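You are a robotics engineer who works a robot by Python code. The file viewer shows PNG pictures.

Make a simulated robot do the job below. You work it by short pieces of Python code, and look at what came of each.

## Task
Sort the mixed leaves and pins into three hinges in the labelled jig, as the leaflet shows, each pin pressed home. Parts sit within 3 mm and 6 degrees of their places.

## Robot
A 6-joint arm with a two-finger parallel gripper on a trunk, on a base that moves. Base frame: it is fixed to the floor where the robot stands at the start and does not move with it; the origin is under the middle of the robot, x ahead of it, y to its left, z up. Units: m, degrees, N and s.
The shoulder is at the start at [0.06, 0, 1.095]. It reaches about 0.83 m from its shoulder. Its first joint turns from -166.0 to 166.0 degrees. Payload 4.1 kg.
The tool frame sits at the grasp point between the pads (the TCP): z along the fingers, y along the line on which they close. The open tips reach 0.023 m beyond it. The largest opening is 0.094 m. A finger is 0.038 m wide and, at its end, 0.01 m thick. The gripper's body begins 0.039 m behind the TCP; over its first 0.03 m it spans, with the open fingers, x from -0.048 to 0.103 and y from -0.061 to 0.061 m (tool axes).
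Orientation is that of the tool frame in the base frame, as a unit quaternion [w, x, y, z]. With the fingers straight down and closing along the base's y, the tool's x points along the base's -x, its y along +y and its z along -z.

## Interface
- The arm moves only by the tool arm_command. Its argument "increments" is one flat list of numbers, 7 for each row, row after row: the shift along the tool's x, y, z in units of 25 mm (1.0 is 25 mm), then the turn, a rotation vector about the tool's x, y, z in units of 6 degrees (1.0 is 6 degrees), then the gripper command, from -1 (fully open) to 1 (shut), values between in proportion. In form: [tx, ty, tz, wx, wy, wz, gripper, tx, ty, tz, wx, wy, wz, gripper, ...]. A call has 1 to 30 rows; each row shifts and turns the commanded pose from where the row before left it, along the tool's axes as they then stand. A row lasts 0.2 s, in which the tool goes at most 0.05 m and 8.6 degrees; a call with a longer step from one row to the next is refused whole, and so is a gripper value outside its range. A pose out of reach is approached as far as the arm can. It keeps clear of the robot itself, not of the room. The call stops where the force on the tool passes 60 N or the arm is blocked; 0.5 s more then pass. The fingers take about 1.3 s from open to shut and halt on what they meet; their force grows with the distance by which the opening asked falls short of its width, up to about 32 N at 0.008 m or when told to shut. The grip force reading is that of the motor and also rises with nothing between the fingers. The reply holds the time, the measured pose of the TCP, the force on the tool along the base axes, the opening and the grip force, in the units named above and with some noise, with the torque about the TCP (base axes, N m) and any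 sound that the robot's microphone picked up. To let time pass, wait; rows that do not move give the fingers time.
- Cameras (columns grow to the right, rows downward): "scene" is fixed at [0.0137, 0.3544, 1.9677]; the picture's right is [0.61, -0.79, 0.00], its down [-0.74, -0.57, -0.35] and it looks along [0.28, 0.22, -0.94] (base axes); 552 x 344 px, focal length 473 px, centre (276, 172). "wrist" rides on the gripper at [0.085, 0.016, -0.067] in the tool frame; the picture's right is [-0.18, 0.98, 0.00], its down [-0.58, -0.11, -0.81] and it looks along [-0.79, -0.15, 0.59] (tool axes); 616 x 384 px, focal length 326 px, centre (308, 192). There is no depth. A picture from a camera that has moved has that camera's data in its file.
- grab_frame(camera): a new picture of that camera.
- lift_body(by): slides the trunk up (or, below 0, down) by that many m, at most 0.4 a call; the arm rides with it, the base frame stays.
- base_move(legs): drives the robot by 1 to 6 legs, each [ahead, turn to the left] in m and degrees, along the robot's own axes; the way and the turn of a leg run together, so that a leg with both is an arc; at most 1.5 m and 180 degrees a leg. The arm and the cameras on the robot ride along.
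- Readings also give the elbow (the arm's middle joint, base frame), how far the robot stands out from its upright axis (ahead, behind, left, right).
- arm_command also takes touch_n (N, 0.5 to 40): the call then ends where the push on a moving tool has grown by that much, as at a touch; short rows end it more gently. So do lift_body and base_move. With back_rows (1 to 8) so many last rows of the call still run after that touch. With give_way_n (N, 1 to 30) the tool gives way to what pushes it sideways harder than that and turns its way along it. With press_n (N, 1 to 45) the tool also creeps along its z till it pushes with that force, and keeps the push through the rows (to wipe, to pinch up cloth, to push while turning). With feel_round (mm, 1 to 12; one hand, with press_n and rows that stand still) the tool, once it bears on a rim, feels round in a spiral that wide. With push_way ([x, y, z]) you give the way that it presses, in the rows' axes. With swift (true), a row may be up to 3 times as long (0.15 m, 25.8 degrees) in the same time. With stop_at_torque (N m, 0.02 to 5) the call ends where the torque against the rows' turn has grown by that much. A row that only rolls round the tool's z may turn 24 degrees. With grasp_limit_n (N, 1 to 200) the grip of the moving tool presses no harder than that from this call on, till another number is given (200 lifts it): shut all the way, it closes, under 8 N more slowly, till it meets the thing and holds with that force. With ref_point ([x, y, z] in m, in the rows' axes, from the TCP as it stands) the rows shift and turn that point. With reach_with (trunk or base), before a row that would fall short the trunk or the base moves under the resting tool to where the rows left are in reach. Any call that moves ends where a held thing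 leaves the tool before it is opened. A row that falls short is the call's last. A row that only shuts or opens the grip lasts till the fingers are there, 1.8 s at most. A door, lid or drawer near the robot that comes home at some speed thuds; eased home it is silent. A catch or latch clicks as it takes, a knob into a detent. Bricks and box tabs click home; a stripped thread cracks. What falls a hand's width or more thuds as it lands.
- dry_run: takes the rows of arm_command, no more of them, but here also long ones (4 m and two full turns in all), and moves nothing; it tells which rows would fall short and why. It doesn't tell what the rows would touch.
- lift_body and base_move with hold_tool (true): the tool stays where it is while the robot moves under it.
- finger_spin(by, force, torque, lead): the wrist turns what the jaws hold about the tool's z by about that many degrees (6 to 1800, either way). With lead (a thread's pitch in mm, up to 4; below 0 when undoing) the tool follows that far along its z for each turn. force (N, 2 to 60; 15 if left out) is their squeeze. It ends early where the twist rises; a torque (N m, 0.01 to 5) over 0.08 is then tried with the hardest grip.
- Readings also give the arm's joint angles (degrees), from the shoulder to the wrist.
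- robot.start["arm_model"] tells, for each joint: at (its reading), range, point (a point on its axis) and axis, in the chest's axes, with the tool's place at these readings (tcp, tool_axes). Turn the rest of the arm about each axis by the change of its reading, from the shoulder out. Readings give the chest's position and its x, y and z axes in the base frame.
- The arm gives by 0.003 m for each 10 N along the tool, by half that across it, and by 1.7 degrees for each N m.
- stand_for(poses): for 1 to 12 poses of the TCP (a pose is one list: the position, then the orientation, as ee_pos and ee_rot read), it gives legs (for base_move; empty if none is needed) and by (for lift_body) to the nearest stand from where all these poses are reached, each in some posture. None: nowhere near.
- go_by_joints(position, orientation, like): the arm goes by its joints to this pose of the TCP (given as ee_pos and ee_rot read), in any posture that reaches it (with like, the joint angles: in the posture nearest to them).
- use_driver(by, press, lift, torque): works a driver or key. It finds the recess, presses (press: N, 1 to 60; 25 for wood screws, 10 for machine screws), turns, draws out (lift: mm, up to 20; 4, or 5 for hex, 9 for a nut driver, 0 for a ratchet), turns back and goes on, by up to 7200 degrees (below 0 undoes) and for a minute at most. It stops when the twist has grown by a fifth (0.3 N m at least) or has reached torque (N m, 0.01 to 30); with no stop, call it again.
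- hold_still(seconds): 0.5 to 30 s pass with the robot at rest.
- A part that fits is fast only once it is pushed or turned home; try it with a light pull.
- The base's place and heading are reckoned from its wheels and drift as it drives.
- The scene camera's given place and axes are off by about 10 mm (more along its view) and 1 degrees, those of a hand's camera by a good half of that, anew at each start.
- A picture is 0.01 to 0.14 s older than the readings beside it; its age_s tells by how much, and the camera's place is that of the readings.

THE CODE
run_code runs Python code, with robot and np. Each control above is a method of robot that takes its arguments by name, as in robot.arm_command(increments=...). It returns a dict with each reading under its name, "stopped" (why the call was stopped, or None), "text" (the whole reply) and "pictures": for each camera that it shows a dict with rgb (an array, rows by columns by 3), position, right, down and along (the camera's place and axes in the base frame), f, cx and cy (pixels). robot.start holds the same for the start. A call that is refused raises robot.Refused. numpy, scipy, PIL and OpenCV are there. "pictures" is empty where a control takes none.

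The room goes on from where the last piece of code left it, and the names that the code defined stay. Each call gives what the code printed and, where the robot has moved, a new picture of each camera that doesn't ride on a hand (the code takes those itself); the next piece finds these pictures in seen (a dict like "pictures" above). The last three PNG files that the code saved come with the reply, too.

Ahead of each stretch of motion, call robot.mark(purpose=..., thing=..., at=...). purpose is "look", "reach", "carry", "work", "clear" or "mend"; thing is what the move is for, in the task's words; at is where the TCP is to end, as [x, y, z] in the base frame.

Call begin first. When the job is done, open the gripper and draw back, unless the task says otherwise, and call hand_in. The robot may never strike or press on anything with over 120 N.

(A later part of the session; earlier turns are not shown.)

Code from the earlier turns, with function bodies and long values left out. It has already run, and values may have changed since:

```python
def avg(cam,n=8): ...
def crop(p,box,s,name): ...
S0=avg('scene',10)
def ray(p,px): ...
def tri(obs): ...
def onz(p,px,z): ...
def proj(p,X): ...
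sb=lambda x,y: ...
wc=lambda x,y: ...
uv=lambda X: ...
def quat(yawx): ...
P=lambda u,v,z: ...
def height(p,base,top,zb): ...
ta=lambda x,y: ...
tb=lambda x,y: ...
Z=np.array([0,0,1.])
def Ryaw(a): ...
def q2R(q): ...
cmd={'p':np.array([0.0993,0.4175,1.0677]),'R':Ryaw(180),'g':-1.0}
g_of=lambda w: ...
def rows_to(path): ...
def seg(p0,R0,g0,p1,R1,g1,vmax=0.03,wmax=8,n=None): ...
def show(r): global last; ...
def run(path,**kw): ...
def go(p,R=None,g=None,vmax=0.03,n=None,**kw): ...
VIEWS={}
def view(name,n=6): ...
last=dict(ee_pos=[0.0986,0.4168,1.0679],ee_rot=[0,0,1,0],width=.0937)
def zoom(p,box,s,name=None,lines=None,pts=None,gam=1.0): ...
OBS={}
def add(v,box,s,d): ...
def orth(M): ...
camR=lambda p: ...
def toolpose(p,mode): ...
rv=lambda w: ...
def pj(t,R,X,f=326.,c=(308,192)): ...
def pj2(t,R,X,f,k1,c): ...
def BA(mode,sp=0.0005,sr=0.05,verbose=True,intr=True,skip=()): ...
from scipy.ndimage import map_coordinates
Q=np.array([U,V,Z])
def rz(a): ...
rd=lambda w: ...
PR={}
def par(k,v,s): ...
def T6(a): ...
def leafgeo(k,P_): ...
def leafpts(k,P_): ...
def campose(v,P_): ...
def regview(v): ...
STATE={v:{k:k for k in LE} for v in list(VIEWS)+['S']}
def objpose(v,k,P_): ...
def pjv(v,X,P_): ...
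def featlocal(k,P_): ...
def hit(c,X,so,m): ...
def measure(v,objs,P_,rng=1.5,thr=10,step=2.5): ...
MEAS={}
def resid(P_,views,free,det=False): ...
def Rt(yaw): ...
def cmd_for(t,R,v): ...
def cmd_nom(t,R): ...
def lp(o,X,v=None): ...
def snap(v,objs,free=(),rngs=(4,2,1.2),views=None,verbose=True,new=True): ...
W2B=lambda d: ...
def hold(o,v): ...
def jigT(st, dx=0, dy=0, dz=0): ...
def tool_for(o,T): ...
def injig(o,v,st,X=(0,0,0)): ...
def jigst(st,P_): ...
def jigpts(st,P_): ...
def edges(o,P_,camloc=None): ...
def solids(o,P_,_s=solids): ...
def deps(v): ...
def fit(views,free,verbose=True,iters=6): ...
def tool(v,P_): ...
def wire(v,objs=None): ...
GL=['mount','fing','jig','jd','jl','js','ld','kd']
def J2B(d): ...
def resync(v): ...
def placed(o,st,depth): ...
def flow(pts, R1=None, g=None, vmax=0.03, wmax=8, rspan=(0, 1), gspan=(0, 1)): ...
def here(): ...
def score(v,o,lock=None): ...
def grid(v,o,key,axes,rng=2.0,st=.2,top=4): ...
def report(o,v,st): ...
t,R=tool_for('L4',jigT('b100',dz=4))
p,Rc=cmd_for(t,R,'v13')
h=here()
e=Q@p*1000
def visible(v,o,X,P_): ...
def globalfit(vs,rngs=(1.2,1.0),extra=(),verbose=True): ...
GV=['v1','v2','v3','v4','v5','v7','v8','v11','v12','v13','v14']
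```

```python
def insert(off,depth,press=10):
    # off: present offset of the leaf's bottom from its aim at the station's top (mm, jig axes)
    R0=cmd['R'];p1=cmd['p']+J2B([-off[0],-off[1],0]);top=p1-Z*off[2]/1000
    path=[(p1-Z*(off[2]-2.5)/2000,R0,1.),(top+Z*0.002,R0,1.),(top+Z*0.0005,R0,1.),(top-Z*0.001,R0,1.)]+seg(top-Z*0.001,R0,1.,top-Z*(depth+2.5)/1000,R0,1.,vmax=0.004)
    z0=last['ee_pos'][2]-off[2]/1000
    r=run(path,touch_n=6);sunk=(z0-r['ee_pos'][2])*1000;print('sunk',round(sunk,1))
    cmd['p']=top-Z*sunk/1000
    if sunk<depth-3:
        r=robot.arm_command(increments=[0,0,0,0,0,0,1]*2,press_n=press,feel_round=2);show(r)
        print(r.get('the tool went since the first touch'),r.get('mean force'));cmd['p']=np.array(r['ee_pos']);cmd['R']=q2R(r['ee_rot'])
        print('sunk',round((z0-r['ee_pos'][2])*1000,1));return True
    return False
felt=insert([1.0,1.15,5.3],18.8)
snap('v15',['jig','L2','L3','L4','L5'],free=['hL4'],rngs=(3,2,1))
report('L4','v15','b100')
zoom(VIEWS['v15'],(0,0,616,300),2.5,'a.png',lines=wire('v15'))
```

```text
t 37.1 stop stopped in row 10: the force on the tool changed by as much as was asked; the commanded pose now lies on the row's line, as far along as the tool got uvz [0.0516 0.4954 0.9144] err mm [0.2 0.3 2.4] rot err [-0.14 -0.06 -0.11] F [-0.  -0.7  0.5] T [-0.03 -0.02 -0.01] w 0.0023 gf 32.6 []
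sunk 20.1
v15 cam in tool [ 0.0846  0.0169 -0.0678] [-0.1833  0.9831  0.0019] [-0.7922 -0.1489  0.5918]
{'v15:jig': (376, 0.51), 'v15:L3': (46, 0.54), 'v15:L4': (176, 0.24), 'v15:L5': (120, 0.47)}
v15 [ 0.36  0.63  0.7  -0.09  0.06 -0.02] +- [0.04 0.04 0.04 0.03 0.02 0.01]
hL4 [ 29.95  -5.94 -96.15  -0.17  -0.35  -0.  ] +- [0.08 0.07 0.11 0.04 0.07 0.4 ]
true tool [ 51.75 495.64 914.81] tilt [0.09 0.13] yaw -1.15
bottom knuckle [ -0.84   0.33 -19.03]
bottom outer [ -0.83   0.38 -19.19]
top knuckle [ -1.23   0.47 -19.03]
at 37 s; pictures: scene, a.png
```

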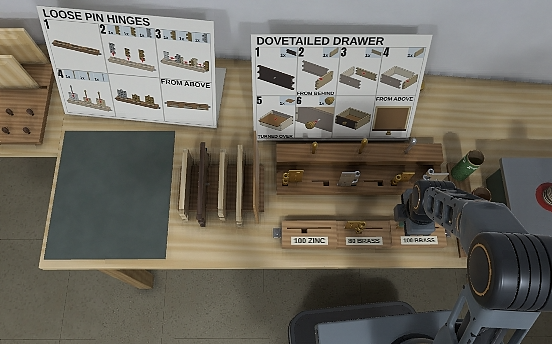

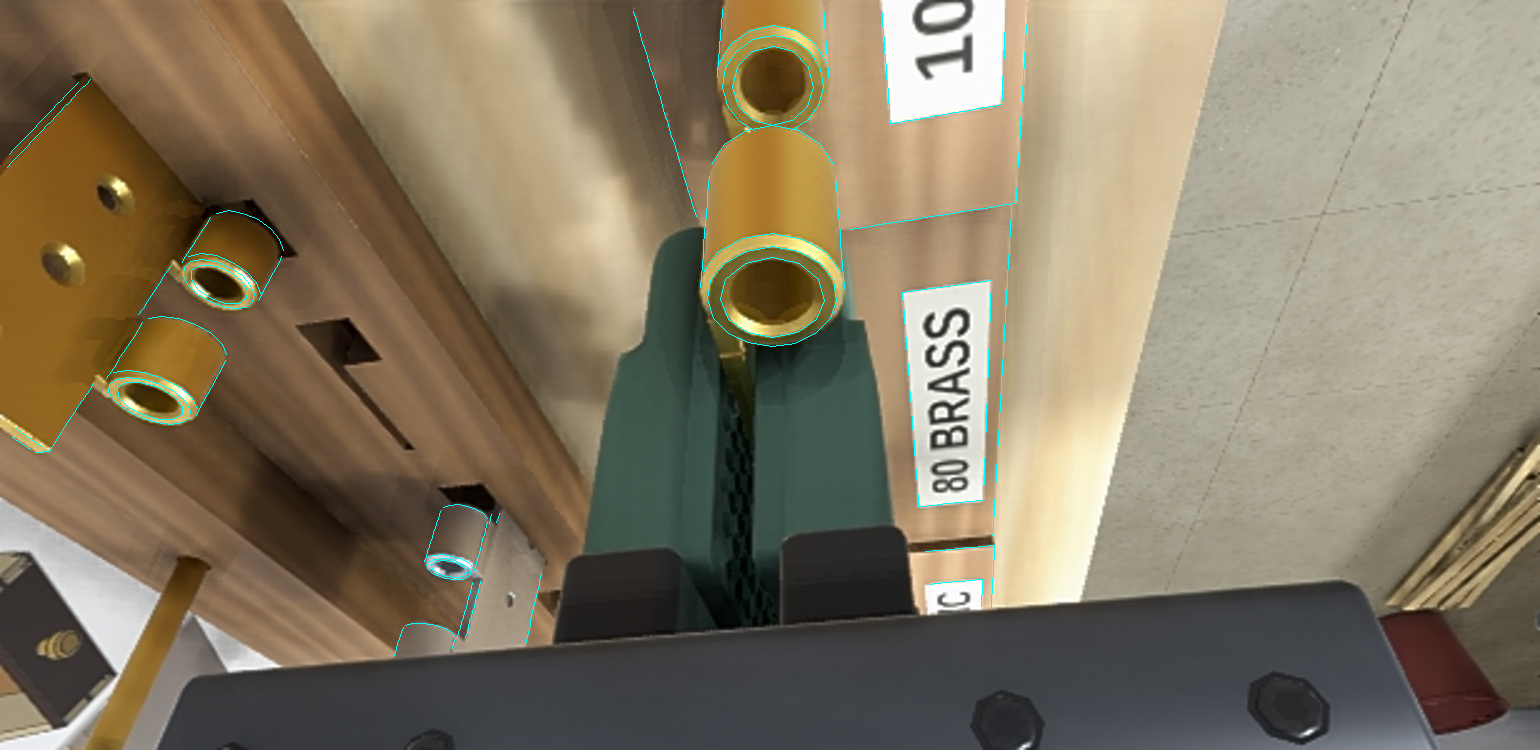

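```python
cS=campose('S',PR);S1=dict(S0,position=Q.T@cS[0]/1000,right=Q.T@cS[1][:,0],down=Q.T@cS[1][:,1],along=Q.T@cS[1][:,2])
print(height(S1,ta(235,350),ta(368,222),.82),height(S1,ta(275,625),ta(418,522),.82),height(S1,ta(318,925),ta(470,842),.82),height(S1,tb(740,905),tb(712,775),.812))
cmd['p']=Q.T@(tool('v15',PR)[0]+[0.3,0.3,0.2])/1000;placed('L4','b100',19)
robot.mark(purpose='clear',thing='three-knuckle 100 brass leaf',at=list(cmd['p']+Z*0.035))
r=run([(cmd['p'],cmd['R'],g_of(0.024))])
g=lp('L6',[-30,5.9,7]);h=here();print(g)
robot.mark(purpose='reach',thing='three-knuckle zinc leaf',at=list(W2B([g[0],g[1],915.5])))
path=[(cmd['p']+Z*dz,cmd['R'],cmd['g']) for dz in(0.012,0.032)]
sv=dict(cmd);cmd['p']=path[-1][0]
path+=flow([[70,515,960],[g[0],g[1],960]],np.radians([0,0,-180.]),g_of(0.03));cmd.update(sv)
print(len(path),robot.dry_run(increments=rows_to(path))['text'])
r=run(path);print(r['joint angles'])
snap('v16',['jig','L2','L4'],rngs=(3,2,1))
zoom(VIEWS['v16'],(0,0,616,300),2.5,'a.png',lines=wire('v16'))
```

```text
(array([0.2288, 0.6419, 0.82  ]), np.float64(0.929), np.float64(0.15)) (array([0.2263, 0.5478, 0.82  ]), np.float64(0.929), np.float64(0.38)) (array([0.2235, 0.4507, 0.82  ]), np.float64(0.931), np.float64(0.16)) (array([-0.3043,  0.5225,  0.812 ]), np.float64(0.958), np.float64(1.64))
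t 38.2 stop None uvz [0.051  0.4968 0.9144] err mm [-1.1  0.9 -0.6] rot err [-0.14 -0.06 -0.11] F [ 0.2 -0.3 -0.1] T [ 0.   -0.03 -0.03] w 0.0245 gf 0.0 []
[148.44535665 606.78451704 825.39461607]
26 every row is in reach
t 44.0 stop None uvz [0.1467 0.6059 0.9601] err mm [-1.8 -0.9  0.1] rot err [-0.17 -0.35  0.15] F [ 0.   0.7 -0.8] T [ 0.01 -0.02  0.03] w 0.0298 gf 0.1 []
[19.3, 30.7, 0.0, 103.3, -0.6, 46.4, 76.3]
v16 cam in tool [ 0.083   0.0159 -0.0678] [-0.1852  0.9828 -0.0009] [-0.7916 -0.1486  0.5928]
{'v16:jig': (251, 0.2)}
v16 [ 0.72  0.99  1.08  0.   -0.01 -0.01] +- [0.17 0.11 0.24 0.04 0.05 0.04]
true tool [148.62 607.11 961.23] tilt [-0.31 -0.45] yaw 179.0
at 44 s; pictures: scene, a.png
```

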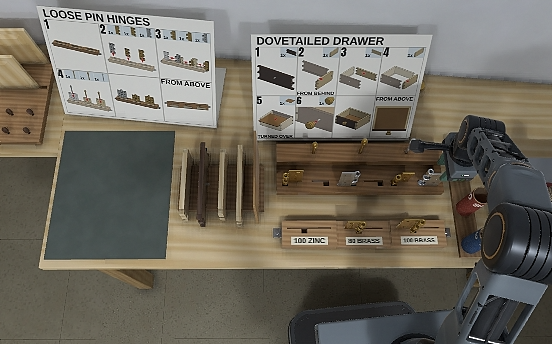

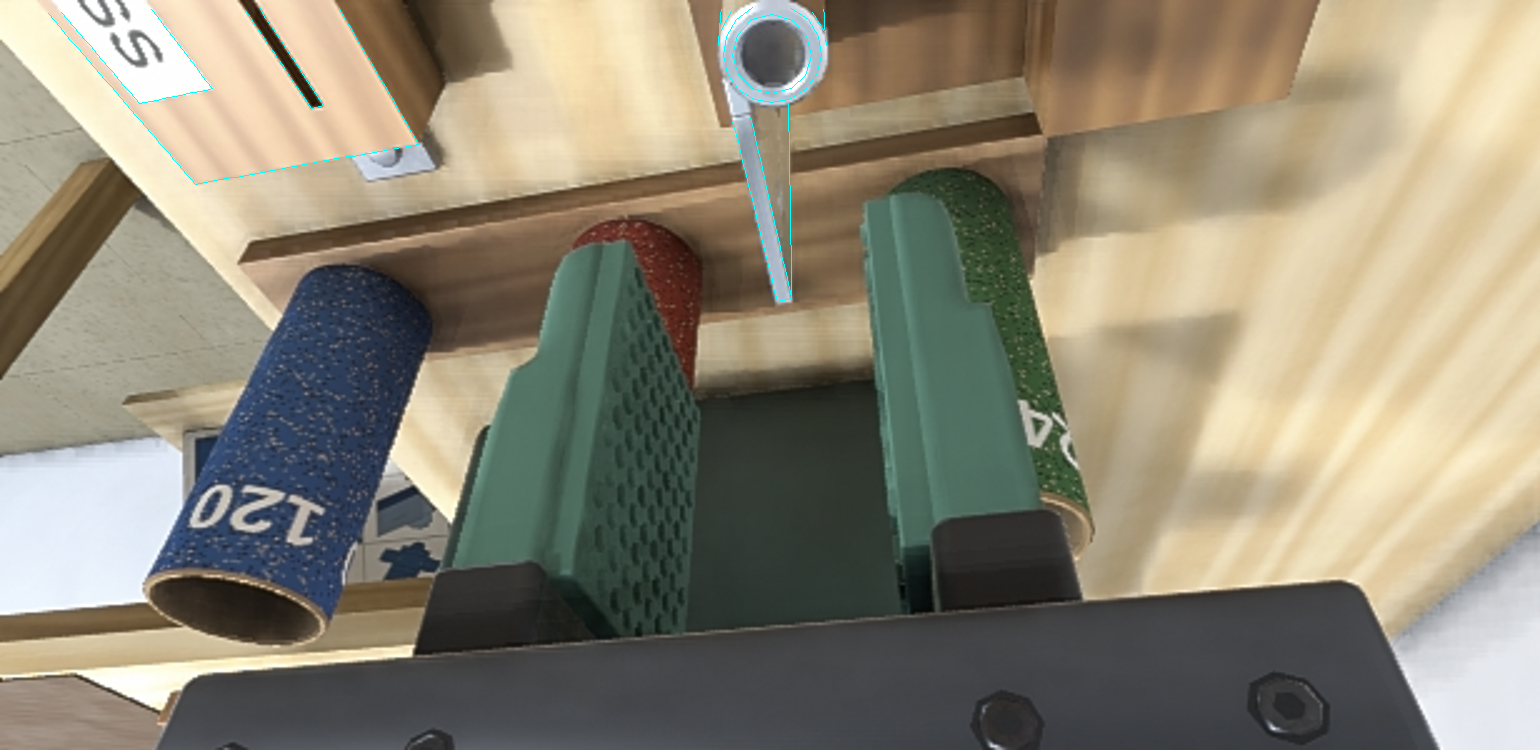

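```python
grid('v16','L6','L6',(0,1),1.5,.25)
snap('v16',['jig','L6'],free=['L6'],rngs=(1.2,1),new=False,views=['v16','v2','S'])
g=lp('L6',[-30,5.9,7]);g[2]=915.3;print(g)
p,R=cmd_for(g,Rt(179.),'v16');R=Q.T@Rt(178.9)
r=run(flow([Q@p*1000],R,g_of(0.02),vmax=0.02))
snap('v17',['jig'],rngs=(3,2,1))
grid('v17','L6','L6',(0,1),1.5,.25)
snap('v17',['jig','L6'],free=['L6'],rngs=(1.2,1),new=False,views=['v17','v16','v2','S'])
print(lp('L6',[-30,5.9,7]))
zoom(VIEWS['v17'],(0,0,616,300),2.5,'a.png',lines=wire('v17'))
```

```text
grid [(np.float64(0.837), [0.5, 0.0]), (np.float64(0.824), [0.8, 0.0]), (np.float64(0.805), [0.2, 0.0]), (np.float64(0.784), [0.5, 0.2])]
{'v16:jig': (251, 0.21), 'v16:L6': (132, 0.29), 'v2:pt': (60, 0.43), 'v2:jig': (485, 0.34), 'v2:L1': (83, 0.37), 'v2:L2': (57, 0.33), 'v2:L3': (85, 0.5), 'v2:L4': (16, 0.46), 'v2:L5': (16, 0.52), 'v2:L6': (61, 0.32), 'S:pt': (68, 0.5)}
v16 [ 0.65  1.    0.78 -0.06 -0.04  0.02] +- [0.13 0.09 0.18 0.04 0.04 0.04]
L6 [118.75 613.59 818.58   0.17  -0.01 179.04] +- [0.18 0.18 0.11 0.1  0.09 0.09]
true tool [148.55 607.12 960.93] tilt [-0.37 -0.48] yaw 179.04
[148.64484417 607.16654681 915.3       ]
t 45.2 stop None uvz [0.1478 0.6063 0.915 ] err mm [-0.7 -0.6  0.6] rot err [-0.   -0.26  0.13] F [-0.  -0.2  0. ] T [ 0.02 -0.    0.01] w 0.0203 gf 0.1 []
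v17 cam in tool [ 0.0854  0.0168 -0.0668] [-0.1817  0.9834  0.0005] [-0.7936 -0.1469  0.5904]
{'v17:jig': (355, 0.13)}
v17 [ 0.45  0.47  0.99  0.01 -0.01 -0.03] +- [0.16 0.1  0.21 0.04 0.04 0.04]
true tool [148.44 607.24 915.61] tilt [-0.01 -0.4 ] yaw 179.09
grid [(np.float64(0.87), [0.2, 0.2]), (np.float64(0.838), [0.2, 0.0]), (np.float64(0.816), [0.0, 0.2]), (np.float64(0.806), [0.5, 0.2])]
{'v17:jig': (355, 0.17), 'v17:L6': (267, 0.3), 'v16:jig': (251, 0.21), 'v16:L6': (132, 0.24), 'v2:pt': (60, 0.43), 'v2:jig': (485, 0.34), 'v2:L1': (83, 0.37), 'v2:L2': (57, 0.33), 'v2:L3': (85, 0.5), 'v2:L4': (16, 0.46), 'v2:L5': (16, 0.52), 'v2:L6': (61, 0.22), 'S:pt': (68, 0.47)}
v17 [ 0.61  0.18  0.45 -0.05 -0.05 -0.02] +- [0.06 0.03 0.1  0.02 0.03 0.02]
L6 [118.61 613.4  818.68   0.05   0.05 179.1 ] +- [0.09 0.07 0.08 0.04 0.05 0.04]
true tool [148.59 606.94 915.07] tilt [-0.07 -0.44] yaw 179.09
[148.51939799 607.02340092 825.64606781]
at 45 s; pictures: scene, a.png
```

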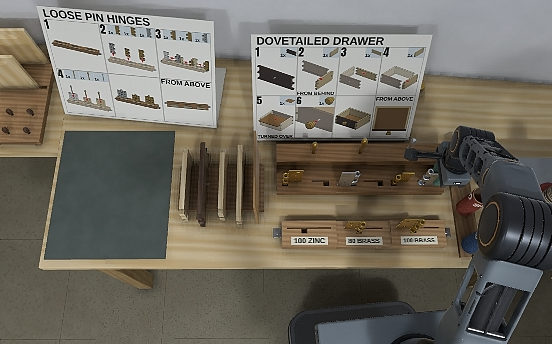

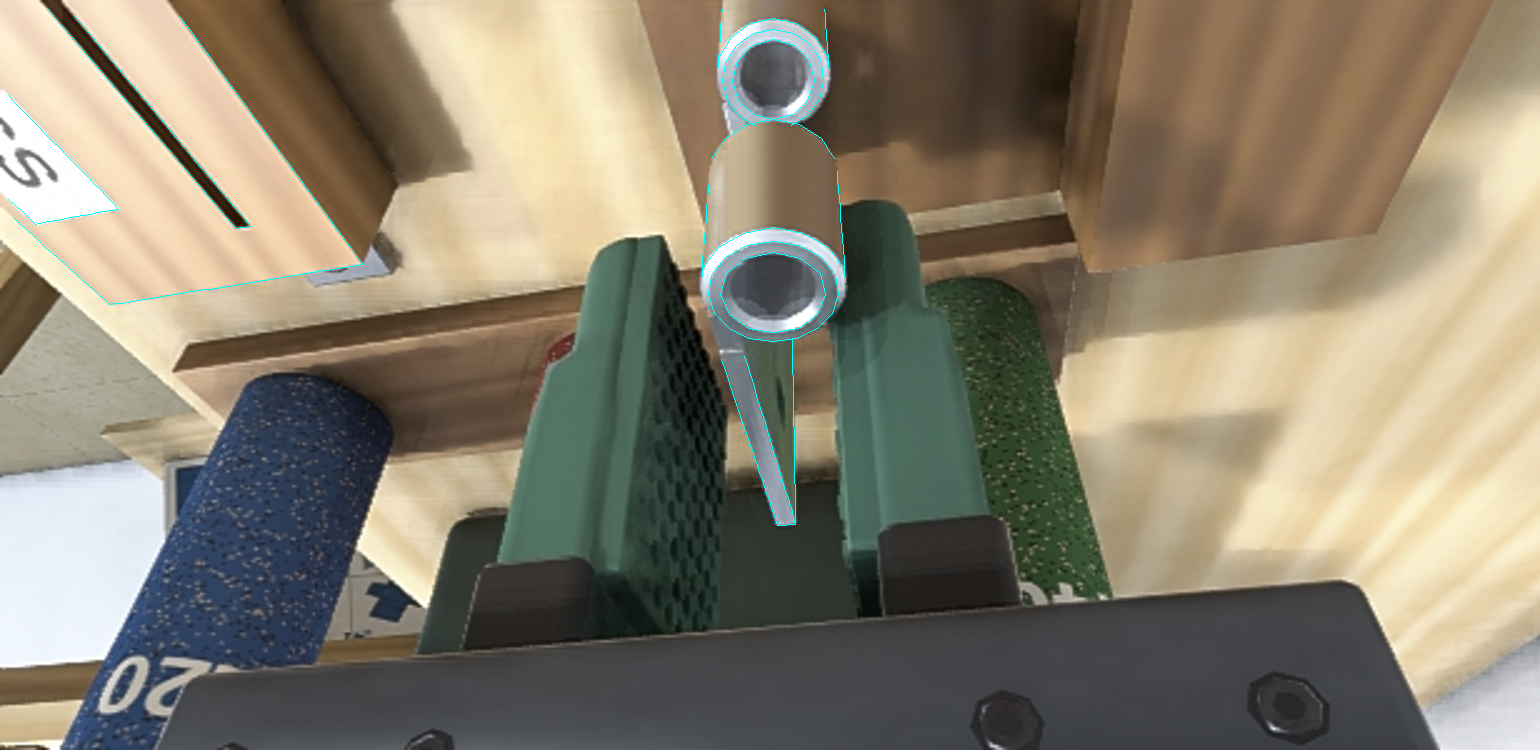

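```python
r=run([(cmd['p'],cmd['R'],1.0)])
hold('L6','v17')
t,R=tool_for('L6',jigT('z',dz=5));print(t)
Rc=Q.T@Rt(-1.1);t,_=tool_for('L6',jigT('z',dz=5));a,A=T6(PR['hL6']);t=jigT('z',dz=5)[0]-rz(-1.1)@a;e=t+[0.3,0.3,0]
robot.mark(purpose='carry',thing='three-knuckle zinc leaf',at=list(W2B(e-[0,0,24])))
h=here();path=[(cmd['p']+Z*dz,cmd['R'],1.) for dz in(0.008,0.022)]
sv=dict(cmd);cmd['p']=path[-1][0]
path+=flow([h+[0,-8,34],[125,570,952],[60,566,952],[-140,566,952],[-205,535,950],e+[0,5,6],e],np.radians([0,0,180.]),rspan=(.08,.92),wmax=8);cmd.update(sv)
print(len(path),robot.dry_run(increments=rows_to(path[:30]))['text'])
if len(path)<=30: r=run(path)
```

```text
t 46.1 stop None uvz [0.1477 0.6063 0.9149] err mm [-0.8 -0.5  0.5] rot err [-0.   -0.26  0.13] F [-0.4  0.4 -0.5] T [ 0.06 -0.03 -0.05] w 0.0026 gf 32.7 []
in hand from rack [ 30.83  -6.09 -96.15] [-0.11 -0.49] 0.01
[-217.70200225  500.54246529  938.97143548]
30 every row is in reach
t 52.6 stop None uvz [-0.2183  0.499   0.939 ] err mm [-0.1 -1.8  0.3] rot err [ 0.05 -0.1  -0.17] F [-0.4  0.5 -2.3] T [0.01 0.01 0.  ] w 0.0026 gf 32.1 []
at 53 s; pictures: scene
```

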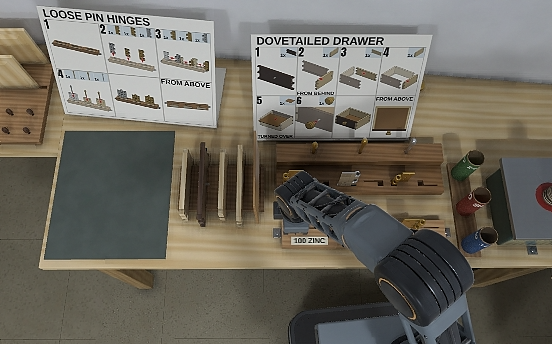

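```python
snap('v18',['jig','L1'],rngs=(3,2,1))
grid('v18','L6','hL6',(0,1),1.5,.25)
snap('v18',['jig','L1','L6'],free=['hL6'],rngs=(1.2,1),new=False)
report('L6','v18','z')
zoom(VIEWS['v18'],(0,0,616,300),2.5,'a.png',lines=wire('v18'))
```

```text
v18 cam in tool [ 0.084   0.0155 -0.0677] [-0.1806  0.9835  0.0006] [-0.7938 -0.1462  0.5904]
{'v18:jig': (138, 0.34), 'v18:L1': (196, 0.43)}
v18 [ 0.71 -0.59  0.76 -0.01 -0.08 -0.05] +- [0.07 0.08 0.05 0.04 0.04 0.02]
true tool [-217.98  499.16  939.78] tilt [ 0.06 -0.05] yaw -1.19
grid [(np.float64(0.875), [0.0, 0.2]), (np.float64(0.854), [-0.2, 0.2]), (np.float64(0.818), [0.0, 0.5]), (np.float64(0.804), [0.0, 0.0])]
{'v18:jig': (137, 0.35), 'v18:L1': (197, 0.43), 'v18:L6': (202, 0.28)}
v18 [ 0.71 -0.59  0.75 -0.01 -0.08 -0.06] +- [0.07 0.08 0.05 0.04 0.04 0.02]
hL6 [ 30.89  -5.69 -95.87   0.01  -0.45   0.24] +- [0.08 0.06 0.11 0.04 0.06 0.36]
true tool [-217.98  499.16  939.78] tilt [ 0.06 -0.05] yaw -1.19
bottom knuckle [ 0.72 -1.12  6.38]
bottom outer [ 0.72 -1.23  6.01]
top knuckle [-0.14 -1.24  6.37]
at 53 s; pictures: a.png
```

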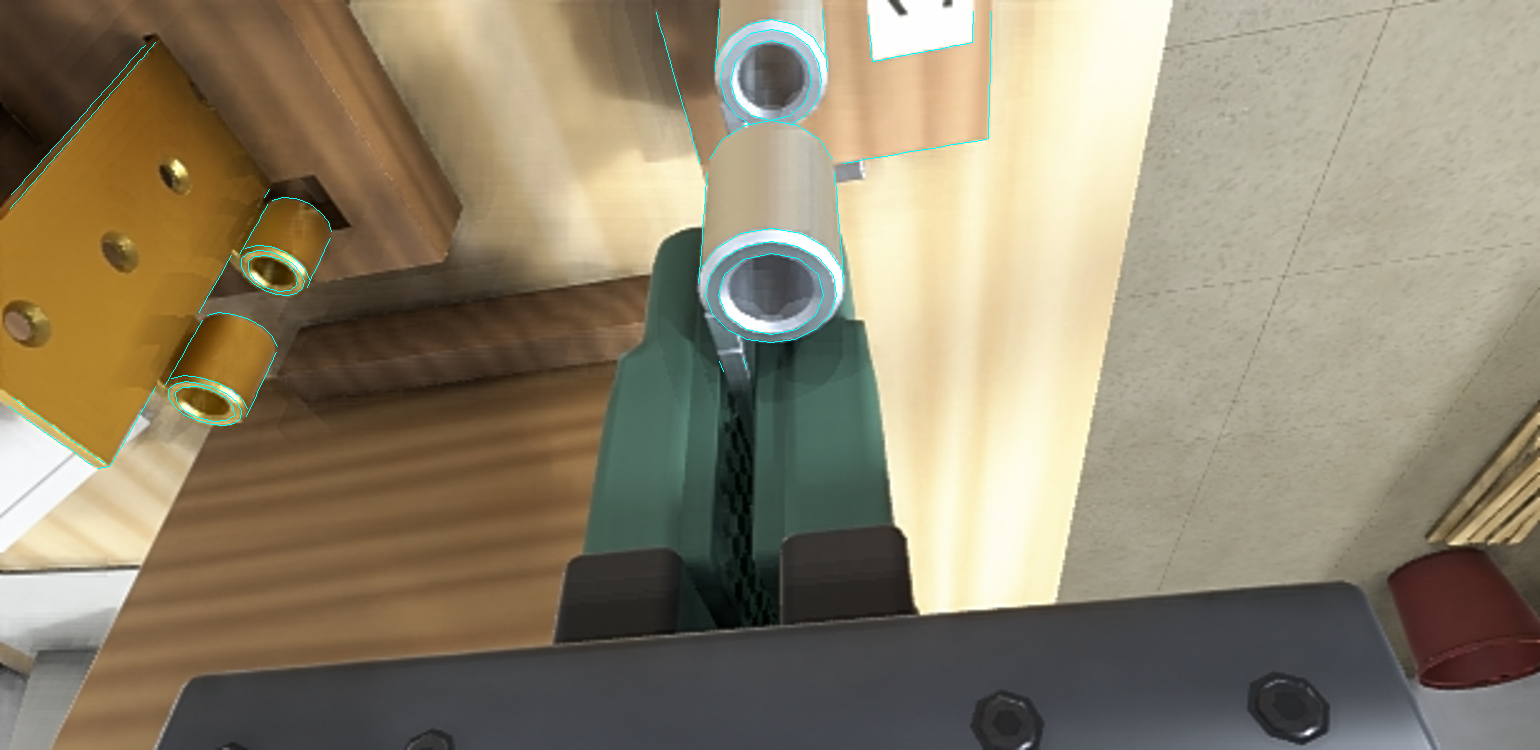

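```python
felt=insert([0.75,-1.35,6.1],19)
snap('v19',['jig','L1','L6'],free=['hL6'],rngs=(3,2,1))
report('L6','v19','z')
zoom(VIEWS['v19'],(0,0,616,300),2.5,'a.png',lines=wire('v19'))
```

```text
t 54.2 stop stopped in row 6: the force on the tool changed by as much as was asked; the commanded pose now lies on the row's line, as far along as the tool got uvz [-0.2209  0.501   0.9336] err mm [-1.9 -1.2 22.5] rot err [-0.   -0.26 -0.17] F [-1.2 -0.3  1.4] T [-0.03  0.01 -0.03] w 0.0026 gf 31.9 []
sunk -0.7
t 58.8 stop stopped in row 2: it sank and bears again, or is held from two sides; the commanded pose is now the measured one uvz [-0.22    0.5037  0.9147] err mm [ -1.1   1.5 -18.6] rot err [-1.08 -0.14 -0.02] F [ 1.2 -0.2  0.7] T [-0.02  0.03  0.04] w 0.0026 gf 31.8 []
[0.0009, 0.0001, -0.0182] [-0.58, -1.51, 4.32]
sunk 18.2
v19 cam in tool [ 0.0852  0.0158 -0.0668] [-0.1837  0.9829  0.0009] [-0.7925 -0.1487  0.5913]
{'v19:jig': (213, 0.32), 'v19:L1': (162, 0.5), 'v19:L6': (198, 0.28)}
v19 [ 0.5  -1.51  0.51 -0.12 -0.11 -0.08] +- [0.06 0.05 0.05 0.03 0.04 0.02]
hL6 [ 30.94  -5.71 -95.8   -0.01  -0.46   0.25] +- [0.08 0.06 0.11 0.04 0.07 0.36]
true tool [-219.46  502.3   915.  ] tilt [-1.17 -0.19] yaw -1.24
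bottom knuckle [ -0.51  -0.1  -18.11]
bottom outer [ -0.5   -0.19 -18.6 ]
top knuckle [ -1.69   1.94 -18.14]
at 59 s; pictures: scene, a.png
```

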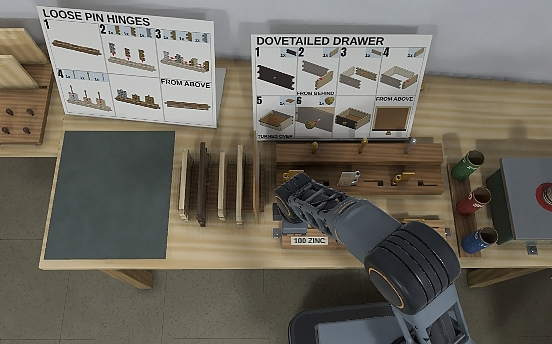

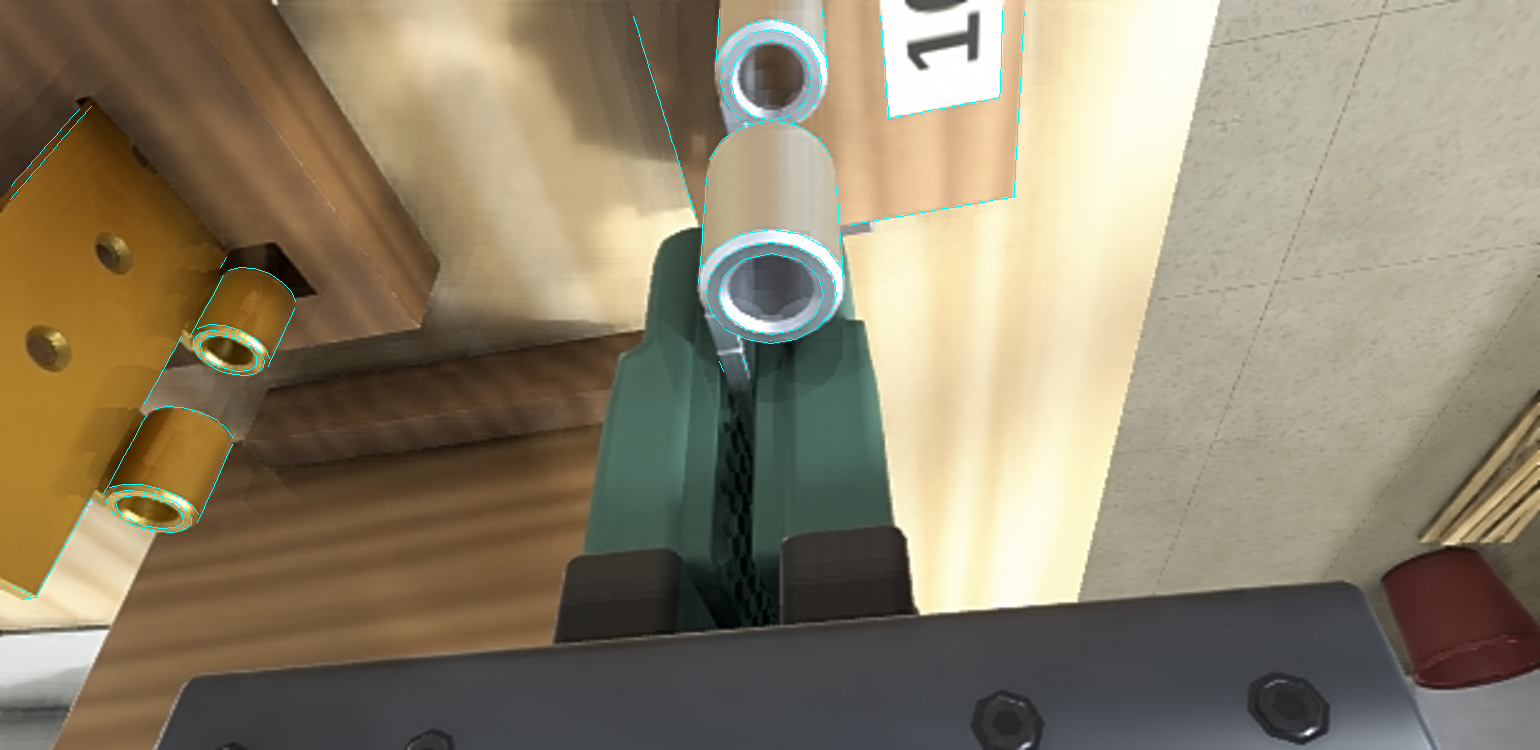

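```python
resync('v19');placed('L6','z',19)
robot.mark(purpose='clear',thing='three-knuckle zinc leaf',at=list(cmd['p']+Z*0.035))
r=run([(cmd['p'],cmd['R'],g_of(0.026))])
g=lp('L1',[28.5,5.9,7]);g[2]=915.3;g+=[0.3,0.4,0];h=here();print(g)
robot.mark(purpose='reach',thing='two-knuckle 100 brass leaf',at=list(W2B(g)))
path=flow([h+[0,0,30],h+[3,20,45],g+[0,-12,45],g+[0,0,30],g],Q.T@Rt(-1.1),g_of(0.026),rspan=(.15,.7),vmax=0.02)
print(np.array([Q@p[0]*1000 for p in path]).round(0))
r=run(path)
snap('v20',['jig'],rngs=(3,2,1))
grid('v20','L1','L1',(0,1),1.5,.25)
snap('v20',['jig','L1','L6'],free=['L1','L6j'],rngs=(2,1.2,1),new=False,views=['v20','v3','v4','v18'])
print(lp('L1',[28.5,5.9,7]))
zoom(VIEWS['v20'],(0,0,616,300),2.5,'a.png',lines=wire('v20'))
```

```text
t 59.5 stop None uvz [-0.2201  0.5038  0.9146] err mm [-0.6  1.5 -0.4] rot err [-0.02  0.01  0.12] F [-0.4 -0.8 -0.3] T [-0.01  0.01 -0.02] w 0.0266 gf 0.0 []
[-202.39199453  625.68709376  915.3       ]
[[-219.  502.  926.]
 [-219.  502.  945.]
 [-217.  516.  959.]
 [-214.  535.  960.]
 [-211.  556.  960.]
 [-207.  577.  960.]
 [-204.  597.  960.]
 [-202.  614.  960.]
 [-202.  626.  945.]
 [-202.  626.  926.]
 [-202.  626.  915.]]
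t 62.3 stop None uvz [-0.2031  0.6239  0.9152] err mm [-0.7 -1.8 -0.1] rot err [-0.16 -0.2   0.13] F [ 0.3 -0.5 -1.4] T [0.03 0.04 0.01] w 0.0266 gf 0.1 []
v20 cam in tool [ 0.0847  0.0148 -0.0665] [-0.1846  0.9828  0.0004] [-0.7929 -0.1492  0.591 ]
{'v20:jig': (73, 0.21)}
v20 [-1.12  0.15  0.85 -0.    0.03  0.01] +- [0.36 0.27 0.43 0.05 0.05 0.05]
true tool [-204.11  625.1   915.78] tilt [-0.16 -0.08] yaw -1.05
grid [(np.float64(0.72), [-0.2, -0.5]), (np.float64(0.717), [-0.5, -0.5]), (np.float64(0.713), [-0.8, -0.2]), (np.float64(0.712), [-0.5, -0.2])]
{'v20:jig': (73, 0.28), 'v20:L1': (188, 0.4), 'v20:L6': (28, 0.06), 'v3:pt': (24, 1.26), 'v3:jig': (36, 0.36), 'v3:L1': (96, 0.43), 'v3:L2': (108, 0.36), 'v3:L3': (163, 0.27), 'v3:L4': (6, 0.39), 'v4:pt': (24, 0.75), 'v4:jig': (289, 0.23), 'v4:L1': (160, 0.34), 'v4:L2': (46, 0.78), 'v18:jig': (137, 0.35), 'v18:L1': (197, 0.26), 'v18:L6': (202, 0.32)}
v20 [-0.3   0.56  1.18 -0.09  0.07 -0.07] +- [0.12 0.04 0.1  0.03 0.04 0.04]
L1 [-231.39  620.21  818.28    1.71    0.01   -1.09] +- [0.05 0.06 0.04 0.03 0.04 0.05]
L6j [-188.02  494.31  818.56   -0.07   -0.01   -1.48] +- [0.34 0.33 0.3  0.43 0.38 0.57]
true tool [-203.29  625.5   916.11] tilt [-0.24 -0.03] yaw -1.13
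[-202.78322809  625.35739985  825.42728312]
at 62 s; pictures: scene, a.png
```

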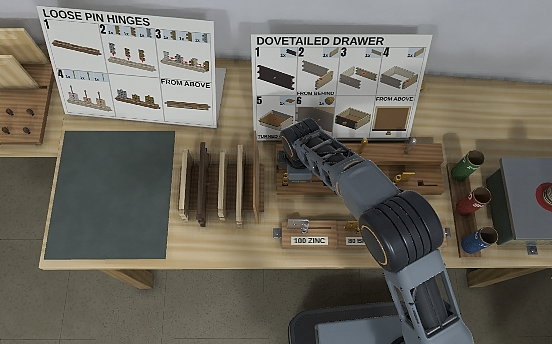

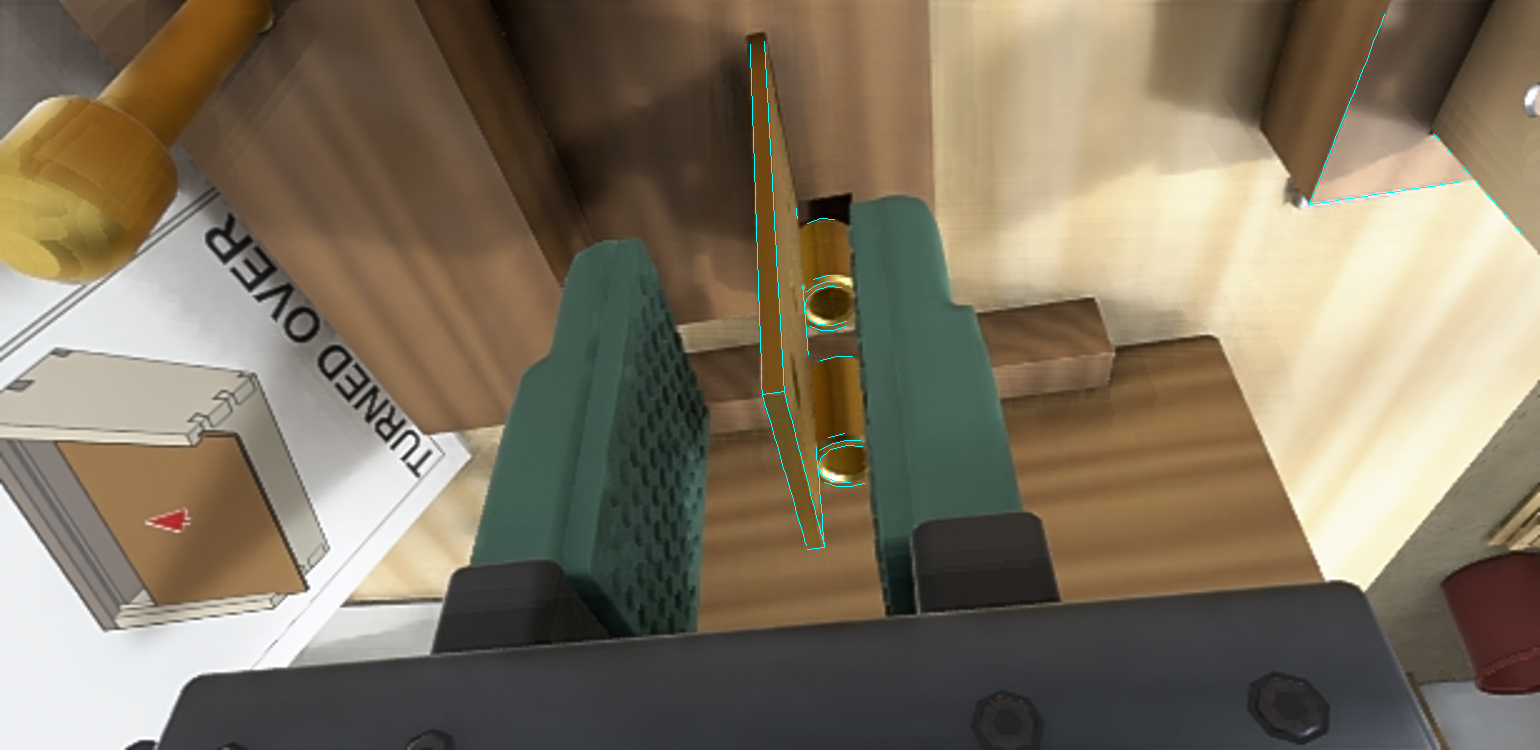

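```python
r=run([(cmd['p'],cmd['R'],1.0)])
hold('L1','v20')
def carry_target(o,st,dx,dz,yaw):
    a,A=T6(PR['h'+o]);return jigT(st,dx=dx,dz=dz)[0]-rz(yaw)@a+[0.3,0.6,-0.3]
e=carry_target('L1','b100',19.5,5,-1.1);print(e)
robot.mark(purpose='carry',thing='two-knuckle 100 brass leaf',at=list(W2B(e-[0,0,24])))
h=here();path=[(cmd['p']+Z*dz,cmd['R'],1.) for dz in(0.008,0.022)]
sv=dict(cmd);cmd['p']=path[-1][0]
path+=flow([h+[2,-10,33],[-175,580,950],[-110,563,950],[80,558,950],[128,540,949],e+[3,16,7],e],Q.T@Rt(-1.1),vmax=0.032);cmd.update(sv)
print(np.array([Q@p[0]*1000 for p in path]).round(0).tolist())
r=run(path)
snap('v21',['jig','L5','L3'],rngs=(3,2,1))
grid('v21','L1','hL1',(0,1),1.5,.25)
snap('v21',['jig','L1','L3','L4','L5'],free=['hL1','L4j'],rngs=(2,1.2,1),new=False)
report('L1','v21','b100')
zoom(VIEWS['v21'],(0,0,616,300),2.5,'a.png',lines=wire('v21'))
zoom(VIEWS['v21'],(260,0,380,130),8,'b.png',lines=wire('v21'))
```

```text
t 63.0 stop None uvz [-0.2034  0.6242  0.9153] err mm [-1.  -1.5  0. ] rot err [-0.16 -0.2   0.13] F [-0.5  0.1  0.4] T [ 0.01 -0.01  0.03] w 0.0022 gf 31.9 []
in hand from rack [-28.06  -5.42 -97.84] [1.96 0.09] 0.04
[130.15007168 494.49205162 940.15786304]
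[[-202.0, 626.0, 923.0], [-202.0, 626.0, 937.0], [-200.0, 615.0, 948.0], [-183.0, 588.0, 950.0], [-157.0, 571.0, 950.0], [-124.0, 565.0, 950.0], [-93.0, 561.0, 950.0], [-61.0, 560.0, 950.0], [-28.0, 562.0, 950.0], [5.0, 564.0, 950.0], [37.0, 564.0, 950.0], [68.0, 561.0, 950.0], [99.0, 553.0, 950.0], [128.0, 540.0, 949.0], [133.0, 509.0, 947.0], [130.0, 494.0, 940.0]]
t 66.8 stop None uvz [0.131  0.4966 0.9376] err mm [ 0.8  2.2 -2.6] rot err [-0.   -0.    0.13] F [ 0.   0.9 -0.9] T [ 0.01 -0.06 -0.02] w 0.0026 gf 32.0 []
v21 cam in tool [ 0.0858  0.0147 -0.067 ] [-0.1842  0.9828 -0.0008] [-0.7931 -0.1482  0.5908]
{'v21:jig': (317, 0.46), 'v21:L5': (110, 0.83)}
v21 [ 0.15  0.65 -0.73 -0.06 -0.02 -0.02] +- [0.08 0.07 0.07 0.03 0.03 0.02]
true tool [131.09 497.01 937.61] tilt [-0.13  0.1 ] yaw -1.06
grid [(np.float64(0.838), [0.0, 0.0]), (np.float64(0.835), [0.2, 0.0]), (np.float64(0.834), [0.5, 0.0]), (np.float64(0.83), [-0.2, 0.0])]
{'v21:jig': (316, 0.45), 'v21:L1': (113, 0.39), 'v21:L4': (10, 0.19), 'v21:L5': (108, 0.79)}
v21 [ 0.16  0.65 -0.73 -0.06 -0.02 -0.02] +- [0.08 0.07 0.07 0.03 0.03 0.02]
hL1 [-27.78  -5.94 -97.76  -0.12   0.08  -0.01] +- [0.26 0.07 0.28 0.07 0.19 0.14]
L4j [ 82.05 488.96 818.68  -0.21  -0.06  -1.1 ] +- [0.34 0.21 0.28 0.22 0.37 0.7 ]
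true tool [131.1  497.01 937.61] tilt [-0.13  0.1 ] yaw -1.06
bottom knuckle [20.8   2.86  2.3 ]
bottom outer [20.8   2.88  2.16]
top knuckle [21.12  3.3   2.29]
at 67 s; pictures: scene, a.png, b.png
```

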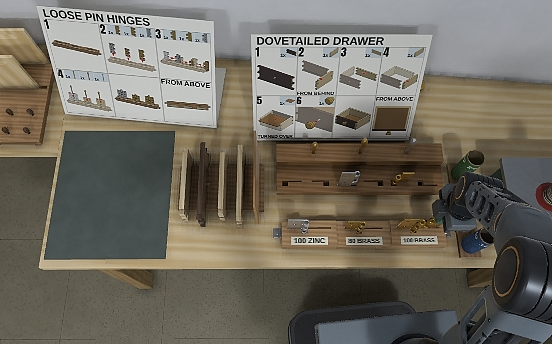

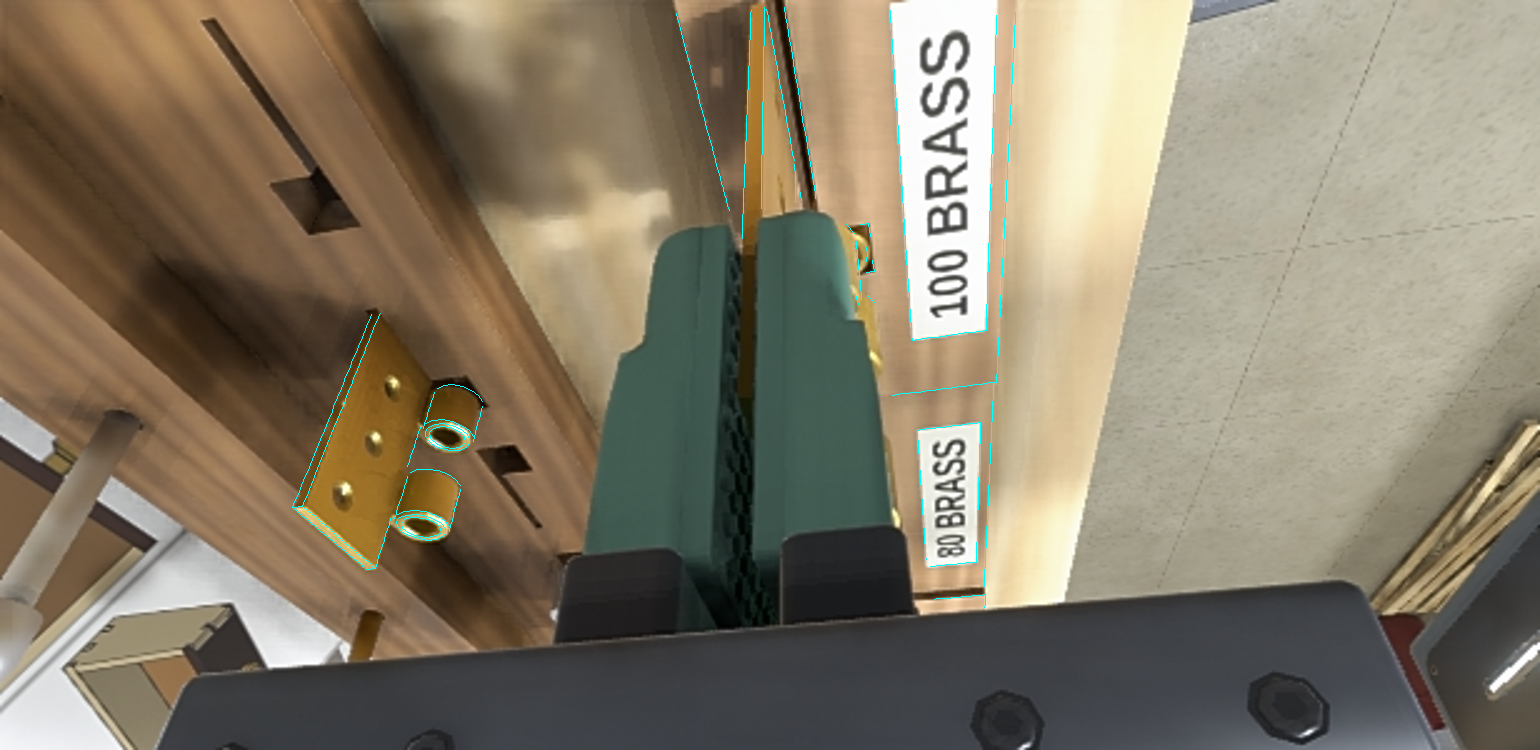

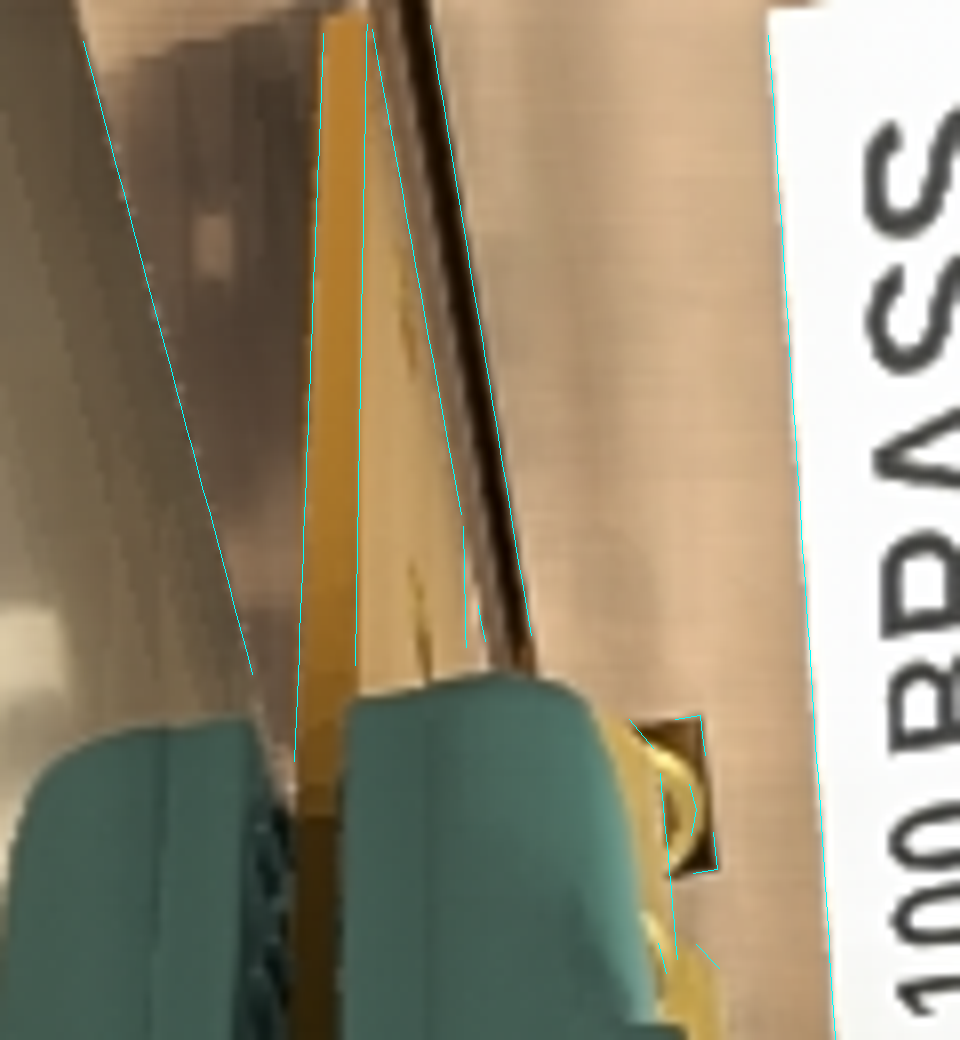

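```python
print(last['text'])
r=go(cmd['p']+J2B([-0.8,-2.6,0.3]),n=1)
snap('v22',['jig','L1','L4','L5'],rngs=(3,2,1))
report('L1','v22','b100');print(r['joint angles'],r['chest position'])
zoom(VIEWS['v22'],(260,0,380,130),8,'b.png',lines=wire('v22'))
```

```text
time: 66.8
ee_pos: [0.4733, 0.1995, 0.9376]
ee_rot: [0.0, 0.894, -0.449, 0.0]
force: [0.7, 0.5, -0.9]
torque: [-0.04, -0.04, -0.02]
width: 0.0026
grasp_force: 32.0
joint angles: [21.6, 18.7, 0.0, 128.7, 0.0, 32.6, -106.3]
elbow: [0.276, 0.1267, 1.3807]
joints allow a turn about the tool's z of: [280.0, -60.0]
trunk travel left (down, up): [-0.525, 0.065]
robot x, y, heading: [0.102, 0.0384, 42.1]
stands out: [0.437, 0.263, 0.293, 0.268]
chest position: [0.1043, 0.0391, 1.0939]
chest axes: [[0.7446, 0.6675, -0.0002], [-0.6675, 0.7446, 0.0], [0.0001, 0.0001, 1.0]]
t 67.3 stop None uvz [0.1302 0.4927 0.939 ] err mm [ 0.9  0.8 -1.5] rot err [-0.   -0.    0.13] F [-1.1 -0.6 -1.4] T [ 0.01 -0.06 -0.01] w 0.0026 gf 32.1 []
v22 cam in tool [ 0.084   0.0151 -0.0671] [-0.185   0.9828  0.0017] [-0.7921 -0.1501  0.5917]
{'v22:jig': (282, 0.46), 'v22:L1': (102, 0.43), 'v22:L5': (107, 0.78)}
v22 [ 0.3   0.83 -1.   -0.1   0.03 -0.01] +- [0.08 0.07 0.08 0.03 0.03 0.02]
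true tool [129.9  493.67 938.38] tilt [-0.04  0.06] yaw -1.08
bottom knuckle [19.73 -0.34  3.04]
bottom outer [19.73 -0.34  2.93]
top knuckle [19.98 -0.06  3.04]
[21.6, 18.2, 0.0, 129.3, 0.0, 32.4, -106.3] [0.104, 0.0389, 1.0939]
at 67 s; pictures: scene, b.png
```

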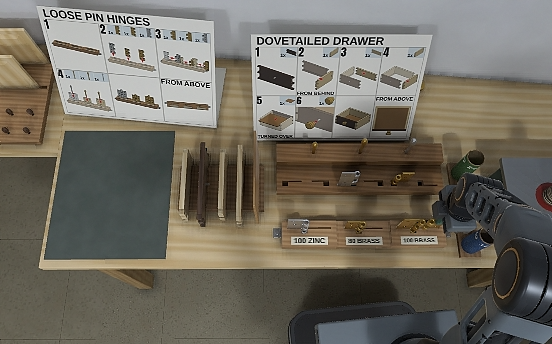

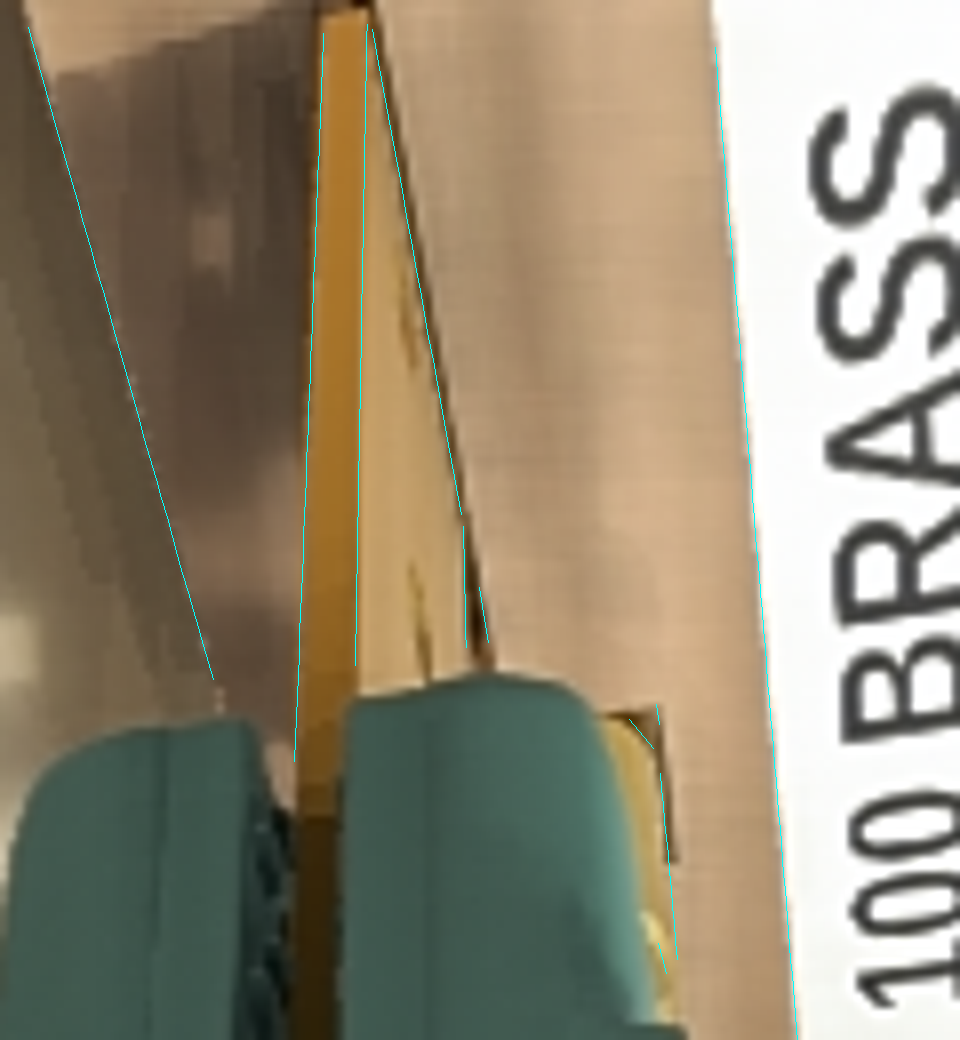

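```python
felt=insert([0,-0.25,3.0],19)
snap('v23',['jig','L1','L4','L5'],free=['hL1'],rngs=(3,2,1))
report('L1','v23','b100')
zoom(VIEWS['v23'],(0,0,616,300),2.5,'a.png',lines=wire('v23'))
```

```text
t 69.6 stop None uvz [0.1295 0.4923 0.9162] err mm [0.2 0.2 0.2] rot err [0.1  0.05 0.13] F [0.1 0.5 1.8] T [0.06 0.01 0.04] w 0.0026 gf 32.5 []
sunk 19.8
v23 cam in tool [ 0.0838  0.0148 -0.0667] [-0.185   0.9827 -0.0004] [-0.792  -0.1488  0.5921]
{'v23:jig': (286, 0.54), 'v23:L1': (64, 0.38), 'v23:L5': (116, 0.61)}
v23 [ 0.09  0.76 -0.17 -0.08  0.    0.04] +- [0.05 0.05 0.06 0.03 0.03 0.01]
hL1 [-28.28  -5.17 -97.86   0.05   0.04  -0.43] +- [0.32 0.12 0.27 0.11 0.15 0.17]
true tool [129.17 493.46 916.26] tilt [-0.03  0.08] yaw -1.04
bottom knuckle [ 18.48   0.19 -19.18]
bottom outer [ 18.48  -0.08 -19.26]
top knuckle [ 18.69   0.18 -19.18]
at 70 s; pictures: scene, a.png
```

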